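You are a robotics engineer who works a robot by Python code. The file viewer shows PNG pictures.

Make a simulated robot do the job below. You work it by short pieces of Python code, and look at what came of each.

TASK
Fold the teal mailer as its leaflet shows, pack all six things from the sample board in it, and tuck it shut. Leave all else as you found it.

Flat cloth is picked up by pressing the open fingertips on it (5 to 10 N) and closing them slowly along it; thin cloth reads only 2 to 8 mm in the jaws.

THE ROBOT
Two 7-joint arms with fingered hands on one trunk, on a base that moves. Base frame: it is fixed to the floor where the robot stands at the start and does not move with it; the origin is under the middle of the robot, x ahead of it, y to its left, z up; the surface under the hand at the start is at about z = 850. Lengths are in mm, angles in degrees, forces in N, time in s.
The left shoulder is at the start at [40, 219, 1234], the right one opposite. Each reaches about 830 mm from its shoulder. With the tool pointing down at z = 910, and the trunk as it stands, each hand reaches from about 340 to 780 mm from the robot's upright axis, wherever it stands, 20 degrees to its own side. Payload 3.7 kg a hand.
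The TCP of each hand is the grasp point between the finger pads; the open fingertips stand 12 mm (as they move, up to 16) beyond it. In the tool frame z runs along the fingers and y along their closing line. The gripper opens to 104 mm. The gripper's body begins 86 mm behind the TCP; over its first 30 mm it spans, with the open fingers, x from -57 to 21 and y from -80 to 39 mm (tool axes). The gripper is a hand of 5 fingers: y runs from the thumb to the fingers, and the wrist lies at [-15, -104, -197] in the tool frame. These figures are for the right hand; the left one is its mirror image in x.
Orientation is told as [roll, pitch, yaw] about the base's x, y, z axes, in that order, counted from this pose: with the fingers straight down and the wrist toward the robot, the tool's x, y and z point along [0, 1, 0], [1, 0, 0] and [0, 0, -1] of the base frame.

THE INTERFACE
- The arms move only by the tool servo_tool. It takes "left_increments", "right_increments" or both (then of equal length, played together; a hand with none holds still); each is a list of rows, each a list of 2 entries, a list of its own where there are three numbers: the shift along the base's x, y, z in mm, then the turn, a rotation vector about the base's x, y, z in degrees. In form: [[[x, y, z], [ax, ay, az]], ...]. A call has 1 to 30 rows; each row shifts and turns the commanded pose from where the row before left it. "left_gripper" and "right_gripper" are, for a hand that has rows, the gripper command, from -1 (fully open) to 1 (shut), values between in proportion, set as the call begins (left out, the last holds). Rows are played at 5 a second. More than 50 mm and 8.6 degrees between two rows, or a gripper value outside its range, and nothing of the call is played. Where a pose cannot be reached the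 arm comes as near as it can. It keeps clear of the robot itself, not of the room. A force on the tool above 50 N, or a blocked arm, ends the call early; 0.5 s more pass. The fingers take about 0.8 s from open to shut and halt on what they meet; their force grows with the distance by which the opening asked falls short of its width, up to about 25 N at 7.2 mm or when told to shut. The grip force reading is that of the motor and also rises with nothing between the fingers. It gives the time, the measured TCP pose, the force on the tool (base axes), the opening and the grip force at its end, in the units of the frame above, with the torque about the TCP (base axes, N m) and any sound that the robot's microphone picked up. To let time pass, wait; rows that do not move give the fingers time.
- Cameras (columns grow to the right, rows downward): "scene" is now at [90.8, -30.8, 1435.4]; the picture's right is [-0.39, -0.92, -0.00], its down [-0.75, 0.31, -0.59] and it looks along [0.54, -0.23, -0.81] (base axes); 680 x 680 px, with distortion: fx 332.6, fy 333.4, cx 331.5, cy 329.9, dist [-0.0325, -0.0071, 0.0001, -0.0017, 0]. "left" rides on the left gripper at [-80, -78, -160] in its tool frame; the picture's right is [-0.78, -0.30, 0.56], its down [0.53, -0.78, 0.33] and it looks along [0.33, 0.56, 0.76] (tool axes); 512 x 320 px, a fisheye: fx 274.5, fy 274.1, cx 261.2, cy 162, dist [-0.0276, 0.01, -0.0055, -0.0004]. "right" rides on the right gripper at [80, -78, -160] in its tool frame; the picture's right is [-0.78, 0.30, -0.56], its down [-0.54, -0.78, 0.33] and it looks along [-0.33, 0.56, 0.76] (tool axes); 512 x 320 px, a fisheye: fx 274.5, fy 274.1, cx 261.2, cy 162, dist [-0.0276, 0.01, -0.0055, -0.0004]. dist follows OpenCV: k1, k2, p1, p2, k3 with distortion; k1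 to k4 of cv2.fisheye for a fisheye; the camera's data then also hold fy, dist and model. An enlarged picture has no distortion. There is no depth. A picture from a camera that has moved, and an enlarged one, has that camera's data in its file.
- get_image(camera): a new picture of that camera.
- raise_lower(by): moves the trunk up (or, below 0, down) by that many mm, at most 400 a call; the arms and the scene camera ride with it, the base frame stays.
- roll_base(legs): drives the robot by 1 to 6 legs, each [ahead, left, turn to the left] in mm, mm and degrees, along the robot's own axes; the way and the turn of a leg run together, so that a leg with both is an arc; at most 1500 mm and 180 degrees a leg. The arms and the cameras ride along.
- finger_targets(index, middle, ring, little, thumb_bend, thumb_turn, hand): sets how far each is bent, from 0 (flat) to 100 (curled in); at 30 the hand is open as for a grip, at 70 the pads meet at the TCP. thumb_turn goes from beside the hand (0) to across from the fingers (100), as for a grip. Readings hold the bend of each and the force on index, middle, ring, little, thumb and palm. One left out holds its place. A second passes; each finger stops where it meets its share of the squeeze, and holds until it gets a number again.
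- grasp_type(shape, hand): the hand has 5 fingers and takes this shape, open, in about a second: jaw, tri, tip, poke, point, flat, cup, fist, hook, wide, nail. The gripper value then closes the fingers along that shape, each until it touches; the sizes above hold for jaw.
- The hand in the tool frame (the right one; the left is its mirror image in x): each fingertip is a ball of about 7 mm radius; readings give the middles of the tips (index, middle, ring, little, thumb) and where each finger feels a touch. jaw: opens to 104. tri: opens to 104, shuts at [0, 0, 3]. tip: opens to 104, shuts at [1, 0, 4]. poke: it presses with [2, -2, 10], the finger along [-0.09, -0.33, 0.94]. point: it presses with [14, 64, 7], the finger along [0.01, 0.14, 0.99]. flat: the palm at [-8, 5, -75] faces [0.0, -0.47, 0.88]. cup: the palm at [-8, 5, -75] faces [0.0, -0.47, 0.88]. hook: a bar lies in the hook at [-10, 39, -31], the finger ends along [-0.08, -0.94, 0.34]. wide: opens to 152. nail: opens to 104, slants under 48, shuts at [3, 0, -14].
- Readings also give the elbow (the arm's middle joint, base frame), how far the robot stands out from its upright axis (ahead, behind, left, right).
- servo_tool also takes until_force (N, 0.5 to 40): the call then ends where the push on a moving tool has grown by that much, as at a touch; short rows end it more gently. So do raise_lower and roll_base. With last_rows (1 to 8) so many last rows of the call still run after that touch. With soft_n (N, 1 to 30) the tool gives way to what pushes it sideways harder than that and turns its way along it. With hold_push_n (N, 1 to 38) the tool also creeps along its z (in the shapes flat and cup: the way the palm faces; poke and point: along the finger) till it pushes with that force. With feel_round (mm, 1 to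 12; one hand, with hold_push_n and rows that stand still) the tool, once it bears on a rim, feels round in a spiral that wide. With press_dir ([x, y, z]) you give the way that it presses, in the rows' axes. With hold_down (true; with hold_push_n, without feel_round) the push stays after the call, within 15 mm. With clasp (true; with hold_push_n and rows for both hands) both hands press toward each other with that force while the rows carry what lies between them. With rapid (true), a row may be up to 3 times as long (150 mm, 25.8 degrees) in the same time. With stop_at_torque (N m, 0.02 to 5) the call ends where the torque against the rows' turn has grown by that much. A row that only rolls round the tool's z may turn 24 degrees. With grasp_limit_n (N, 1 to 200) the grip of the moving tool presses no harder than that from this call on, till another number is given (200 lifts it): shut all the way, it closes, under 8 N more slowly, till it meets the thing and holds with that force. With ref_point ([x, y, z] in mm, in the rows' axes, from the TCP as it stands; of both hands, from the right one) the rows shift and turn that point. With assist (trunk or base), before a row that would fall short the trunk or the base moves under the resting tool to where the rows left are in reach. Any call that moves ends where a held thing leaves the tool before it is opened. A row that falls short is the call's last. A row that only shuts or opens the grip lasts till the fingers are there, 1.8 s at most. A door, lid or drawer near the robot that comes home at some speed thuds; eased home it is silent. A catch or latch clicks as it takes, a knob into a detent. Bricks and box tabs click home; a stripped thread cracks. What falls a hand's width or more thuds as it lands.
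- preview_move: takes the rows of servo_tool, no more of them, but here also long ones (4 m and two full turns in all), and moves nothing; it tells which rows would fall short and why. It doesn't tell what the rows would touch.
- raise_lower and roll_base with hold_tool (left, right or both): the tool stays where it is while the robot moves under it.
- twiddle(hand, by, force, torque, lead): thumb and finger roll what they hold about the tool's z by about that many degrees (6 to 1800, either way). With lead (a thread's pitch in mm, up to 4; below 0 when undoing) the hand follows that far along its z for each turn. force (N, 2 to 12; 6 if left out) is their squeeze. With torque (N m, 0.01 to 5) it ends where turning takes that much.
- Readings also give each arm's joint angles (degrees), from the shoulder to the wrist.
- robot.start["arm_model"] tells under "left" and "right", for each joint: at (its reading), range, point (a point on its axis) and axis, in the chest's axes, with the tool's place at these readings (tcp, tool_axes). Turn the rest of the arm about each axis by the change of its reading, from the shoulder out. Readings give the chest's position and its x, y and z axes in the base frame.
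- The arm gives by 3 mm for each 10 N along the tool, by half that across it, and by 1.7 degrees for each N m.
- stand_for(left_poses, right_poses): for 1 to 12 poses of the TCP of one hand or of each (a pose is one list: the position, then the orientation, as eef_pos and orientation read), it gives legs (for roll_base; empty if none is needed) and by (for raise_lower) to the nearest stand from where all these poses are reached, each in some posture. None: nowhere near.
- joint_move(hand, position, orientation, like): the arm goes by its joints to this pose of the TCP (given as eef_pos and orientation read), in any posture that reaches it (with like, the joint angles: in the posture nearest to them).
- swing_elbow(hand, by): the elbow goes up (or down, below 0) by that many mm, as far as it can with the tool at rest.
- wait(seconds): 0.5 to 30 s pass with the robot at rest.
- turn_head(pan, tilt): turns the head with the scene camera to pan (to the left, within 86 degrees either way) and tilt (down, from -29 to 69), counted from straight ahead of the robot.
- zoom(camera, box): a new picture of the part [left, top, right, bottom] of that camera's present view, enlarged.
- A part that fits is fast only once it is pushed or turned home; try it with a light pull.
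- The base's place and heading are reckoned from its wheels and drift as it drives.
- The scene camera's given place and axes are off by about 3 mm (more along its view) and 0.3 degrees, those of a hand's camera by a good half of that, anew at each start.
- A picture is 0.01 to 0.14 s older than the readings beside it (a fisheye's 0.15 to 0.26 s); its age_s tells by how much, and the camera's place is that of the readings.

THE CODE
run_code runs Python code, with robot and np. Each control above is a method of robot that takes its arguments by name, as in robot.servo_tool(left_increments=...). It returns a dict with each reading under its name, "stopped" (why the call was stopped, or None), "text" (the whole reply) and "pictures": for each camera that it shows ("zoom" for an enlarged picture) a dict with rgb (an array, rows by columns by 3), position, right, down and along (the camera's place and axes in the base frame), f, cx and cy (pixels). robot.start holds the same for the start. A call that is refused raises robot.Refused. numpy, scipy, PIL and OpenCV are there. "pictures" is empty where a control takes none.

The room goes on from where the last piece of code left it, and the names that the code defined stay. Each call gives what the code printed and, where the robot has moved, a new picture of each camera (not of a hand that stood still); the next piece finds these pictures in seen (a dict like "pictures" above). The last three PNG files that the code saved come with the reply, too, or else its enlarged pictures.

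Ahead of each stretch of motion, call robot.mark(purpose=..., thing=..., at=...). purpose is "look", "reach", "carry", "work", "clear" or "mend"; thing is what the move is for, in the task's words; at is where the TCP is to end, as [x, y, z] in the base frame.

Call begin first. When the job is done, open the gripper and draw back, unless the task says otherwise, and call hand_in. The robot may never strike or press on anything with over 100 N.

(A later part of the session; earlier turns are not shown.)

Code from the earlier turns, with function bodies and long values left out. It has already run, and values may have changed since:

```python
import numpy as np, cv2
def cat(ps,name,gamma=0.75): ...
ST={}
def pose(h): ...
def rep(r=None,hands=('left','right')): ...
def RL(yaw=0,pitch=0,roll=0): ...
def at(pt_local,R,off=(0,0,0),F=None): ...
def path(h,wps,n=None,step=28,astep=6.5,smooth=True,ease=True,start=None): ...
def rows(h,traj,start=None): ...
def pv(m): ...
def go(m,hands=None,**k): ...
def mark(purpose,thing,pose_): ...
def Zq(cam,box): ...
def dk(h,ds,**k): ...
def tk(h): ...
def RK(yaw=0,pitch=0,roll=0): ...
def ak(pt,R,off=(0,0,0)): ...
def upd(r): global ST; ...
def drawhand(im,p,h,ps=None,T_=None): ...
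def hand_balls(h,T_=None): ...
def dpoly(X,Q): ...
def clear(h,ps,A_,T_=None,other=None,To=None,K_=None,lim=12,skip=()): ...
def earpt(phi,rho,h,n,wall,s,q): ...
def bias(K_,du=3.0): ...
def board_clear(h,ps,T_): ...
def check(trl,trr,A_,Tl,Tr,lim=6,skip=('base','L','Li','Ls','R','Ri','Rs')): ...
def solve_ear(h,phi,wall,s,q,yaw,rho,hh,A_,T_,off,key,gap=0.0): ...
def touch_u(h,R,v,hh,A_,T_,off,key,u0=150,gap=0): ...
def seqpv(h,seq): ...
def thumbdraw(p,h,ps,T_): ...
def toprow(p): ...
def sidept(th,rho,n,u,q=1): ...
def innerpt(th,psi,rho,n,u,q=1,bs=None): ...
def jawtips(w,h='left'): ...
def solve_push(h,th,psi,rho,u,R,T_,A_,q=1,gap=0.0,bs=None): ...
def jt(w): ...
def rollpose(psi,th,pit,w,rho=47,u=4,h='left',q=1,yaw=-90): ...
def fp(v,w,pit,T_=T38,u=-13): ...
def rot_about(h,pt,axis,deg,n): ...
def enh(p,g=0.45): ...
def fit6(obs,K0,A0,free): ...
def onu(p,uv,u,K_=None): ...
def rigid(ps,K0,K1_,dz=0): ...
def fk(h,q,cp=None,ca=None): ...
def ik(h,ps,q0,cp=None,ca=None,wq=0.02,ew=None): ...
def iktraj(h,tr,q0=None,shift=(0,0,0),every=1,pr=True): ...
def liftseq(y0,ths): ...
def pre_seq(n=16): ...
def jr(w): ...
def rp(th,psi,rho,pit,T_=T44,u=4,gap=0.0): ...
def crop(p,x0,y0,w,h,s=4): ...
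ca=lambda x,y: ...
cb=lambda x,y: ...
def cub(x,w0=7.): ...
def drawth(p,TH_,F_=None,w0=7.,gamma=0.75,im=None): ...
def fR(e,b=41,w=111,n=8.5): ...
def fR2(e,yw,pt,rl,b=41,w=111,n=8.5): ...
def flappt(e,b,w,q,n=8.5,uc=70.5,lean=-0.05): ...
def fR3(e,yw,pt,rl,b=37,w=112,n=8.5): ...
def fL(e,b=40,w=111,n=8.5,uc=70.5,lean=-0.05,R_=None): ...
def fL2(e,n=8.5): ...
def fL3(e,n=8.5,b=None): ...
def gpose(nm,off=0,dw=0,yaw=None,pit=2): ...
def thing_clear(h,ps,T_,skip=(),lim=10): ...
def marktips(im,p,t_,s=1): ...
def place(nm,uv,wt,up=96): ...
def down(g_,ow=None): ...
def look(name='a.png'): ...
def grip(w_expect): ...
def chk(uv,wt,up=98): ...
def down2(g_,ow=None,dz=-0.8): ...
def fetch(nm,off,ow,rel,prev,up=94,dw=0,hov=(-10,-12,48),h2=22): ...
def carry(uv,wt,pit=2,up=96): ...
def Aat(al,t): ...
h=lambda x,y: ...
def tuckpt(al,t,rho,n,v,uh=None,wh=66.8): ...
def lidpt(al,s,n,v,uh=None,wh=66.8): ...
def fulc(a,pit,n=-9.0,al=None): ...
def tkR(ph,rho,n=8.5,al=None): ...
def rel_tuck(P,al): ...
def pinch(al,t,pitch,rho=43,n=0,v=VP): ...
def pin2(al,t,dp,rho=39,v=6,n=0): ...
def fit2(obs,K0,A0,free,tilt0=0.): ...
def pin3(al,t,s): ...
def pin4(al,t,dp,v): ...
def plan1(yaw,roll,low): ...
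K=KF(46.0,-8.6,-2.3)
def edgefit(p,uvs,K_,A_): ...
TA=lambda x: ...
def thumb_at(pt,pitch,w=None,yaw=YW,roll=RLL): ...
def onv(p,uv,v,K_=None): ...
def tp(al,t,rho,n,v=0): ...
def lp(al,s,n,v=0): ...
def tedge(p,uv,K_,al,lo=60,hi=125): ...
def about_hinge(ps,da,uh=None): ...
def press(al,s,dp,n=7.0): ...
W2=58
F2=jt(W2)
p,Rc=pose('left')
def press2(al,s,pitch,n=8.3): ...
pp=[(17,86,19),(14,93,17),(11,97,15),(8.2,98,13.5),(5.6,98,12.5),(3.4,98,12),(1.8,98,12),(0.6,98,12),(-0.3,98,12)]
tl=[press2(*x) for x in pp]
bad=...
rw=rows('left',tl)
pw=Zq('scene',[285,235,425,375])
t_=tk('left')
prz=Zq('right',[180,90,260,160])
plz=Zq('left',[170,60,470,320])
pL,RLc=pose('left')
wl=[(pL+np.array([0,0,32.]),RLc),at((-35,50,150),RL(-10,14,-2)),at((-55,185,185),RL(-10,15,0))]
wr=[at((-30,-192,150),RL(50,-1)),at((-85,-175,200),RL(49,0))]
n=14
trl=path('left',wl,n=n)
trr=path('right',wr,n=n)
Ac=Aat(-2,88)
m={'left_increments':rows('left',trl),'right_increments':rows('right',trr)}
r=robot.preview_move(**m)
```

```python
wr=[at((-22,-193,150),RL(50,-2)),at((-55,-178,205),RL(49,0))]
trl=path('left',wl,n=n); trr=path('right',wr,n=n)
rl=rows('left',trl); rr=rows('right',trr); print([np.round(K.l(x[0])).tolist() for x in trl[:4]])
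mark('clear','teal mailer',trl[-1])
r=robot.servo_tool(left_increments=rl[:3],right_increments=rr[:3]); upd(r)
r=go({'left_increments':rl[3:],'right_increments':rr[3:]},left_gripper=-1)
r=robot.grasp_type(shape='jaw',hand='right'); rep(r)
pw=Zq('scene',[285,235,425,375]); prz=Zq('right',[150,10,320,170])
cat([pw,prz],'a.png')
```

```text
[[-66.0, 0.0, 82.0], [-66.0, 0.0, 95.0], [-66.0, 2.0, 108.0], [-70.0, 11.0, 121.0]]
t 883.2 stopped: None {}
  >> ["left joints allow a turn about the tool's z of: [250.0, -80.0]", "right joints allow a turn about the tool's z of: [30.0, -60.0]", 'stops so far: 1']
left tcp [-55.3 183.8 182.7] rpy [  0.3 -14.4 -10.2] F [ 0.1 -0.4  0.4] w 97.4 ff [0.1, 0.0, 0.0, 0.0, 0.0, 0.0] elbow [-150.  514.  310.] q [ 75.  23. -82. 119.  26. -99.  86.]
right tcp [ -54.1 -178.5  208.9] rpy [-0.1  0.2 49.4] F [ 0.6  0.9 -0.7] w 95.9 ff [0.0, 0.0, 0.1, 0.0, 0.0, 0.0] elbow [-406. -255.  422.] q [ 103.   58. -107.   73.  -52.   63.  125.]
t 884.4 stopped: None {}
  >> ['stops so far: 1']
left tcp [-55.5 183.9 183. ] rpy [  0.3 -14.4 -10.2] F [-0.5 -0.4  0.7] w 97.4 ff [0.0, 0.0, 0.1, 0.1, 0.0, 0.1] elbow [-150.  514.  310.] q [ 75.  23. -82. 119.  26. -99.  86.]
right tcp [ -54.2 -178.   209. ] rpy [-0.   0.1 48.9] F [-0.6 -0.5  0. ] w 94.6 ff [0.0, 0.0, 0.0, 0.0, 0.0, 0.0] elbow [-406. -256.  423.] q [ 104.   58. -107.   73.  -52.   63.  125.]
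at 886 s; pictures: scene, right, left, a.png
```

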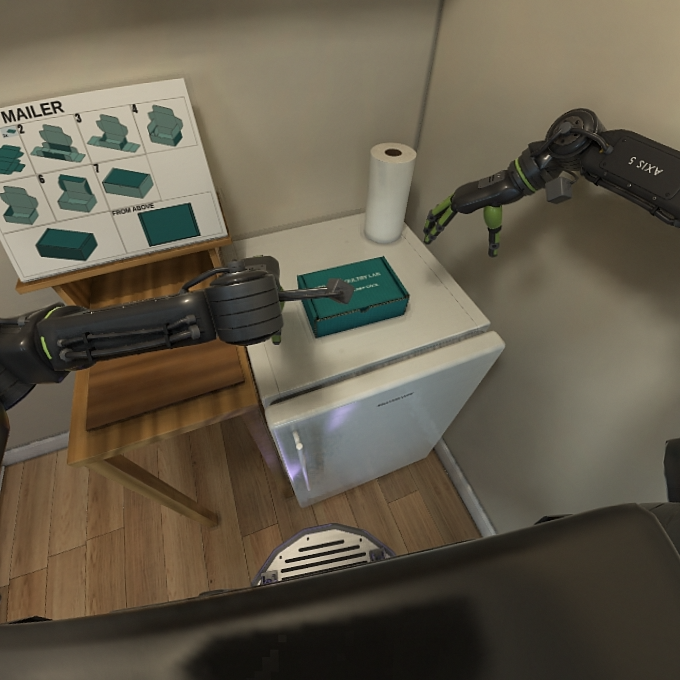

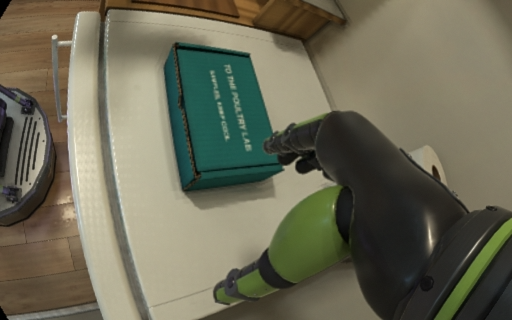

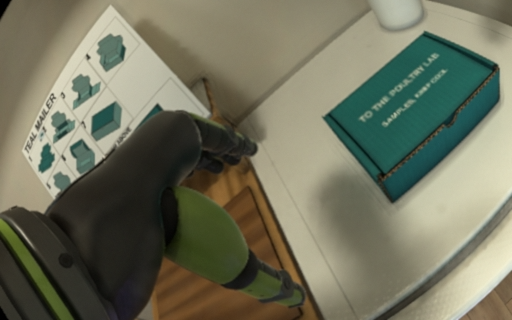

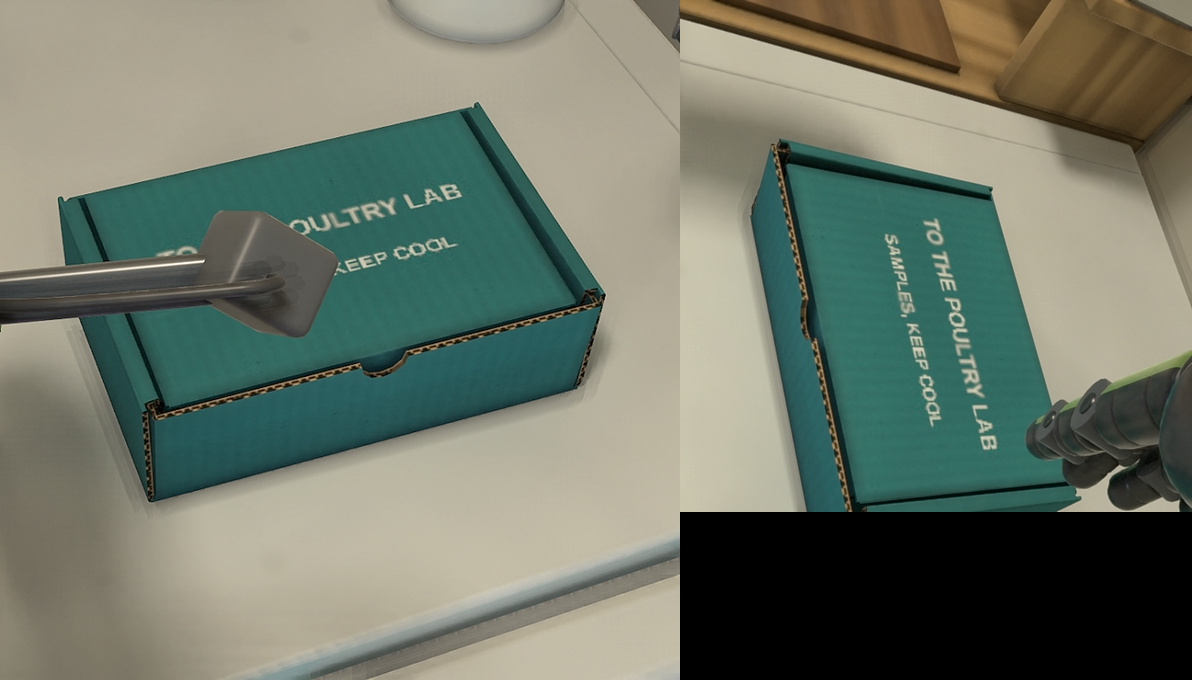

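```python
a0=Zq('scene',[365,275,425,335]); b0=Zq('right',[160,130,240,210])
r=robot.wait(seconds=10); rep(r)
a1=Zq('scene',[365,275,425,335]); b1=Zq('right',[160,130,240,210])
cat([a0,a1,b1],'a.png')
lf=Zq('scene',[0,70,235,290]); lz=Zq('left',[310,20,510,220]); cat([lf,lz],'b.png')
s0=robot.start['pictures']['scene']; s1=robot.get_image(camera='scene')['pictures']['scene']; cat([s0,s1],'c.png',0.9)
```

```text
t 898.6 stopped: None {}
  >> ['stops so far: 1']
left tcp [-55.5 183.9 183. ] rpy [  0.3 -14.4 -10.2] F [ 0.7 -0.6  0. ] w 97.4 ff [0.1, 0.0, 0.1, 0.0, 0.0, 0.0] elbow [-150.  514.  310.] q [ 75.  23. -82. 119.  26. -99.  86.]
right tcp [ -54.2 -178.   209.1] rpy [-0.   0.1 48.9] F [0.4 0.6 0.5] w 98.5 ff [0.1, 0.0, 0.1, 0.0, 0.1, 0.1] elbow [-406. -256.  423.] q [ 104.   58. -107.   73.  -52.   62.  125.]
at 903 s; pictures: scene, a.png, b.png, c.png
```

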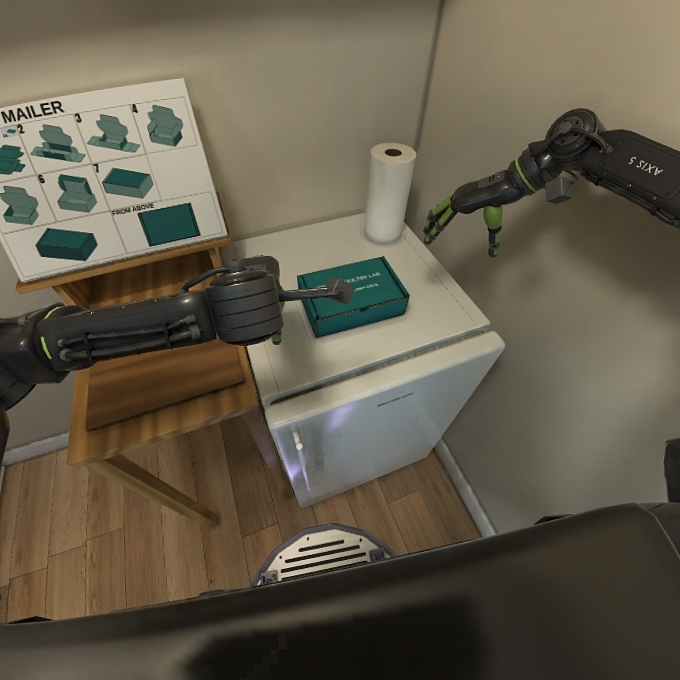

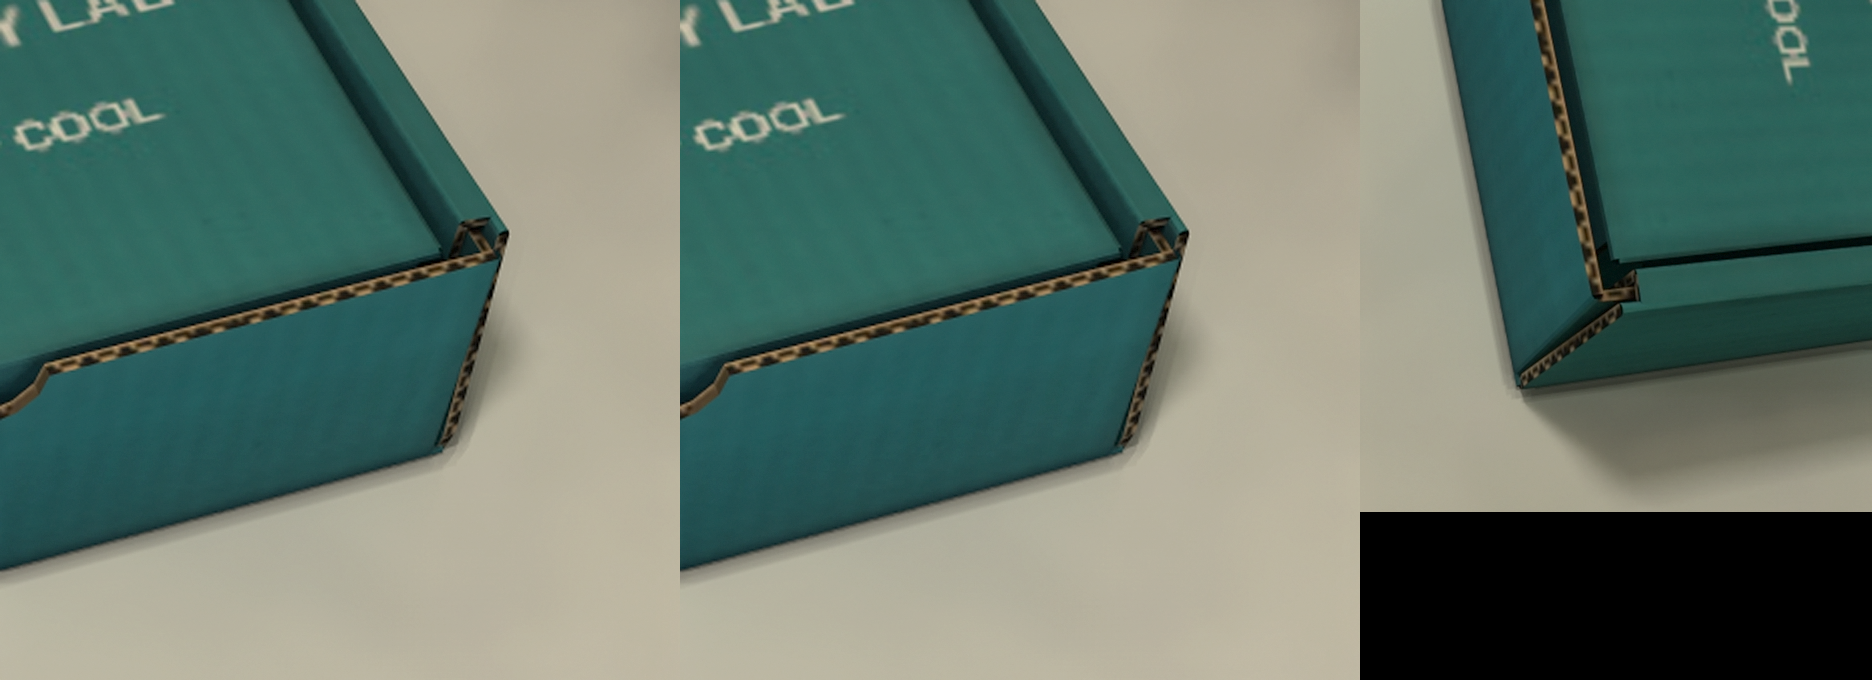

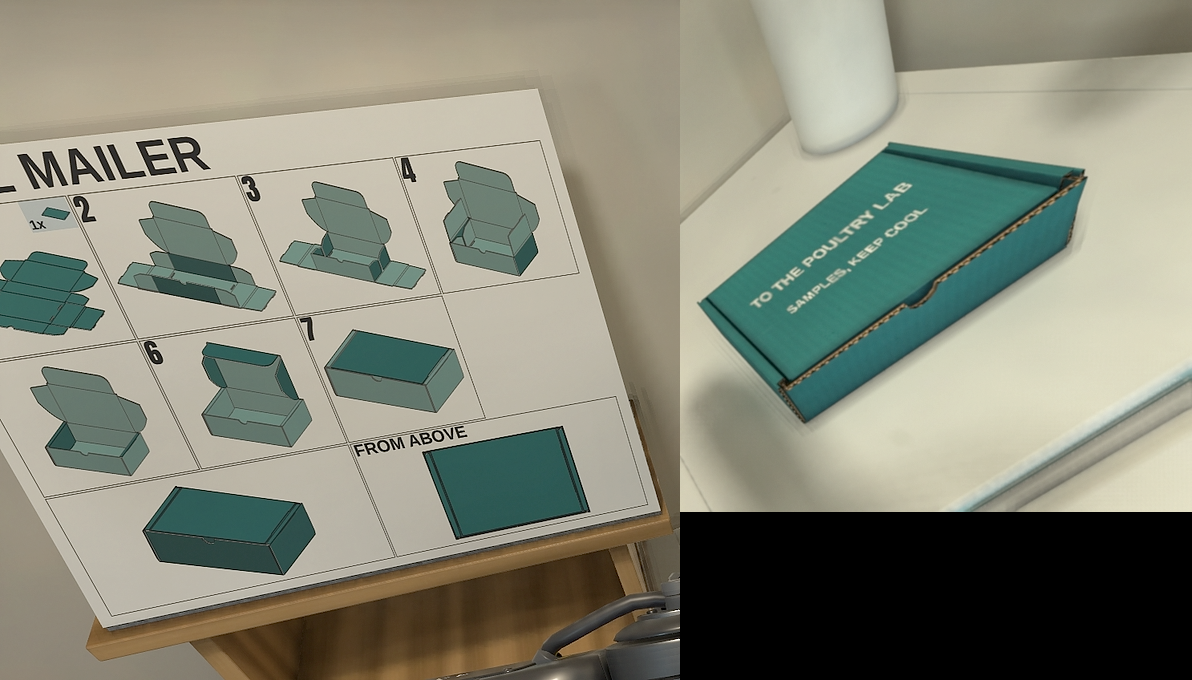

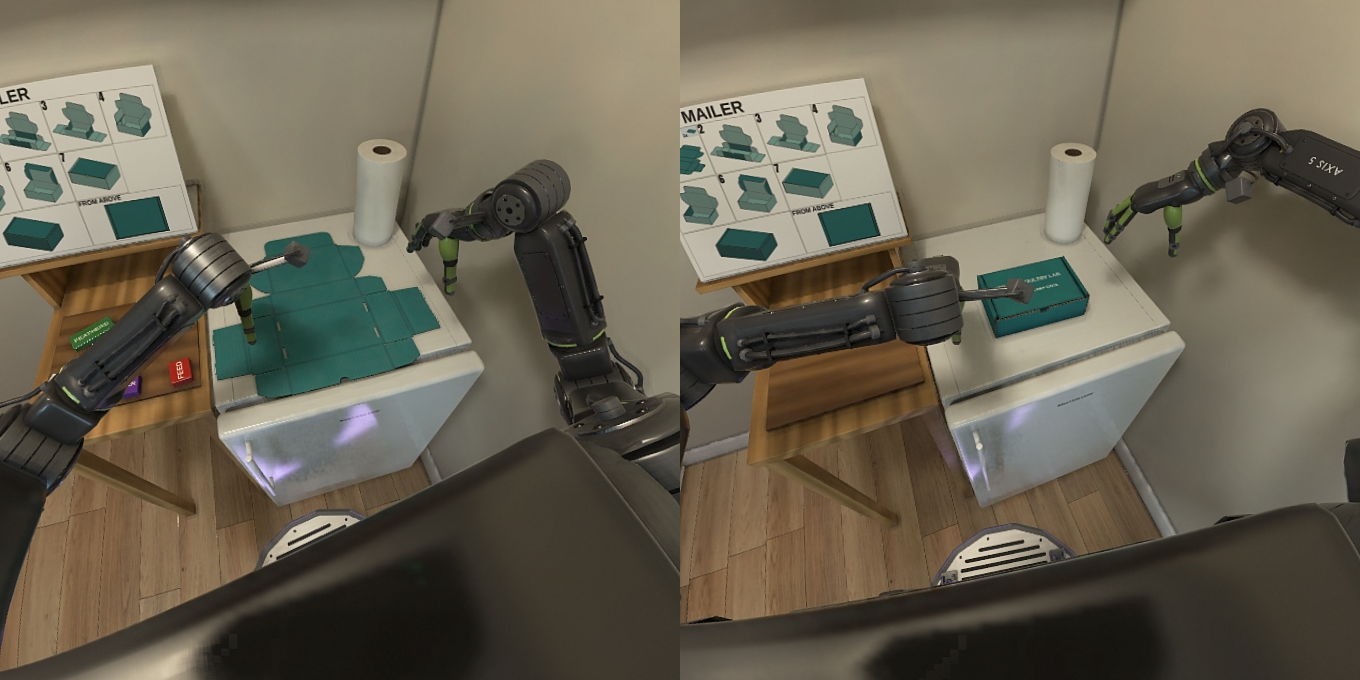

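Request:
hand_in()

```text
Handed in.
```

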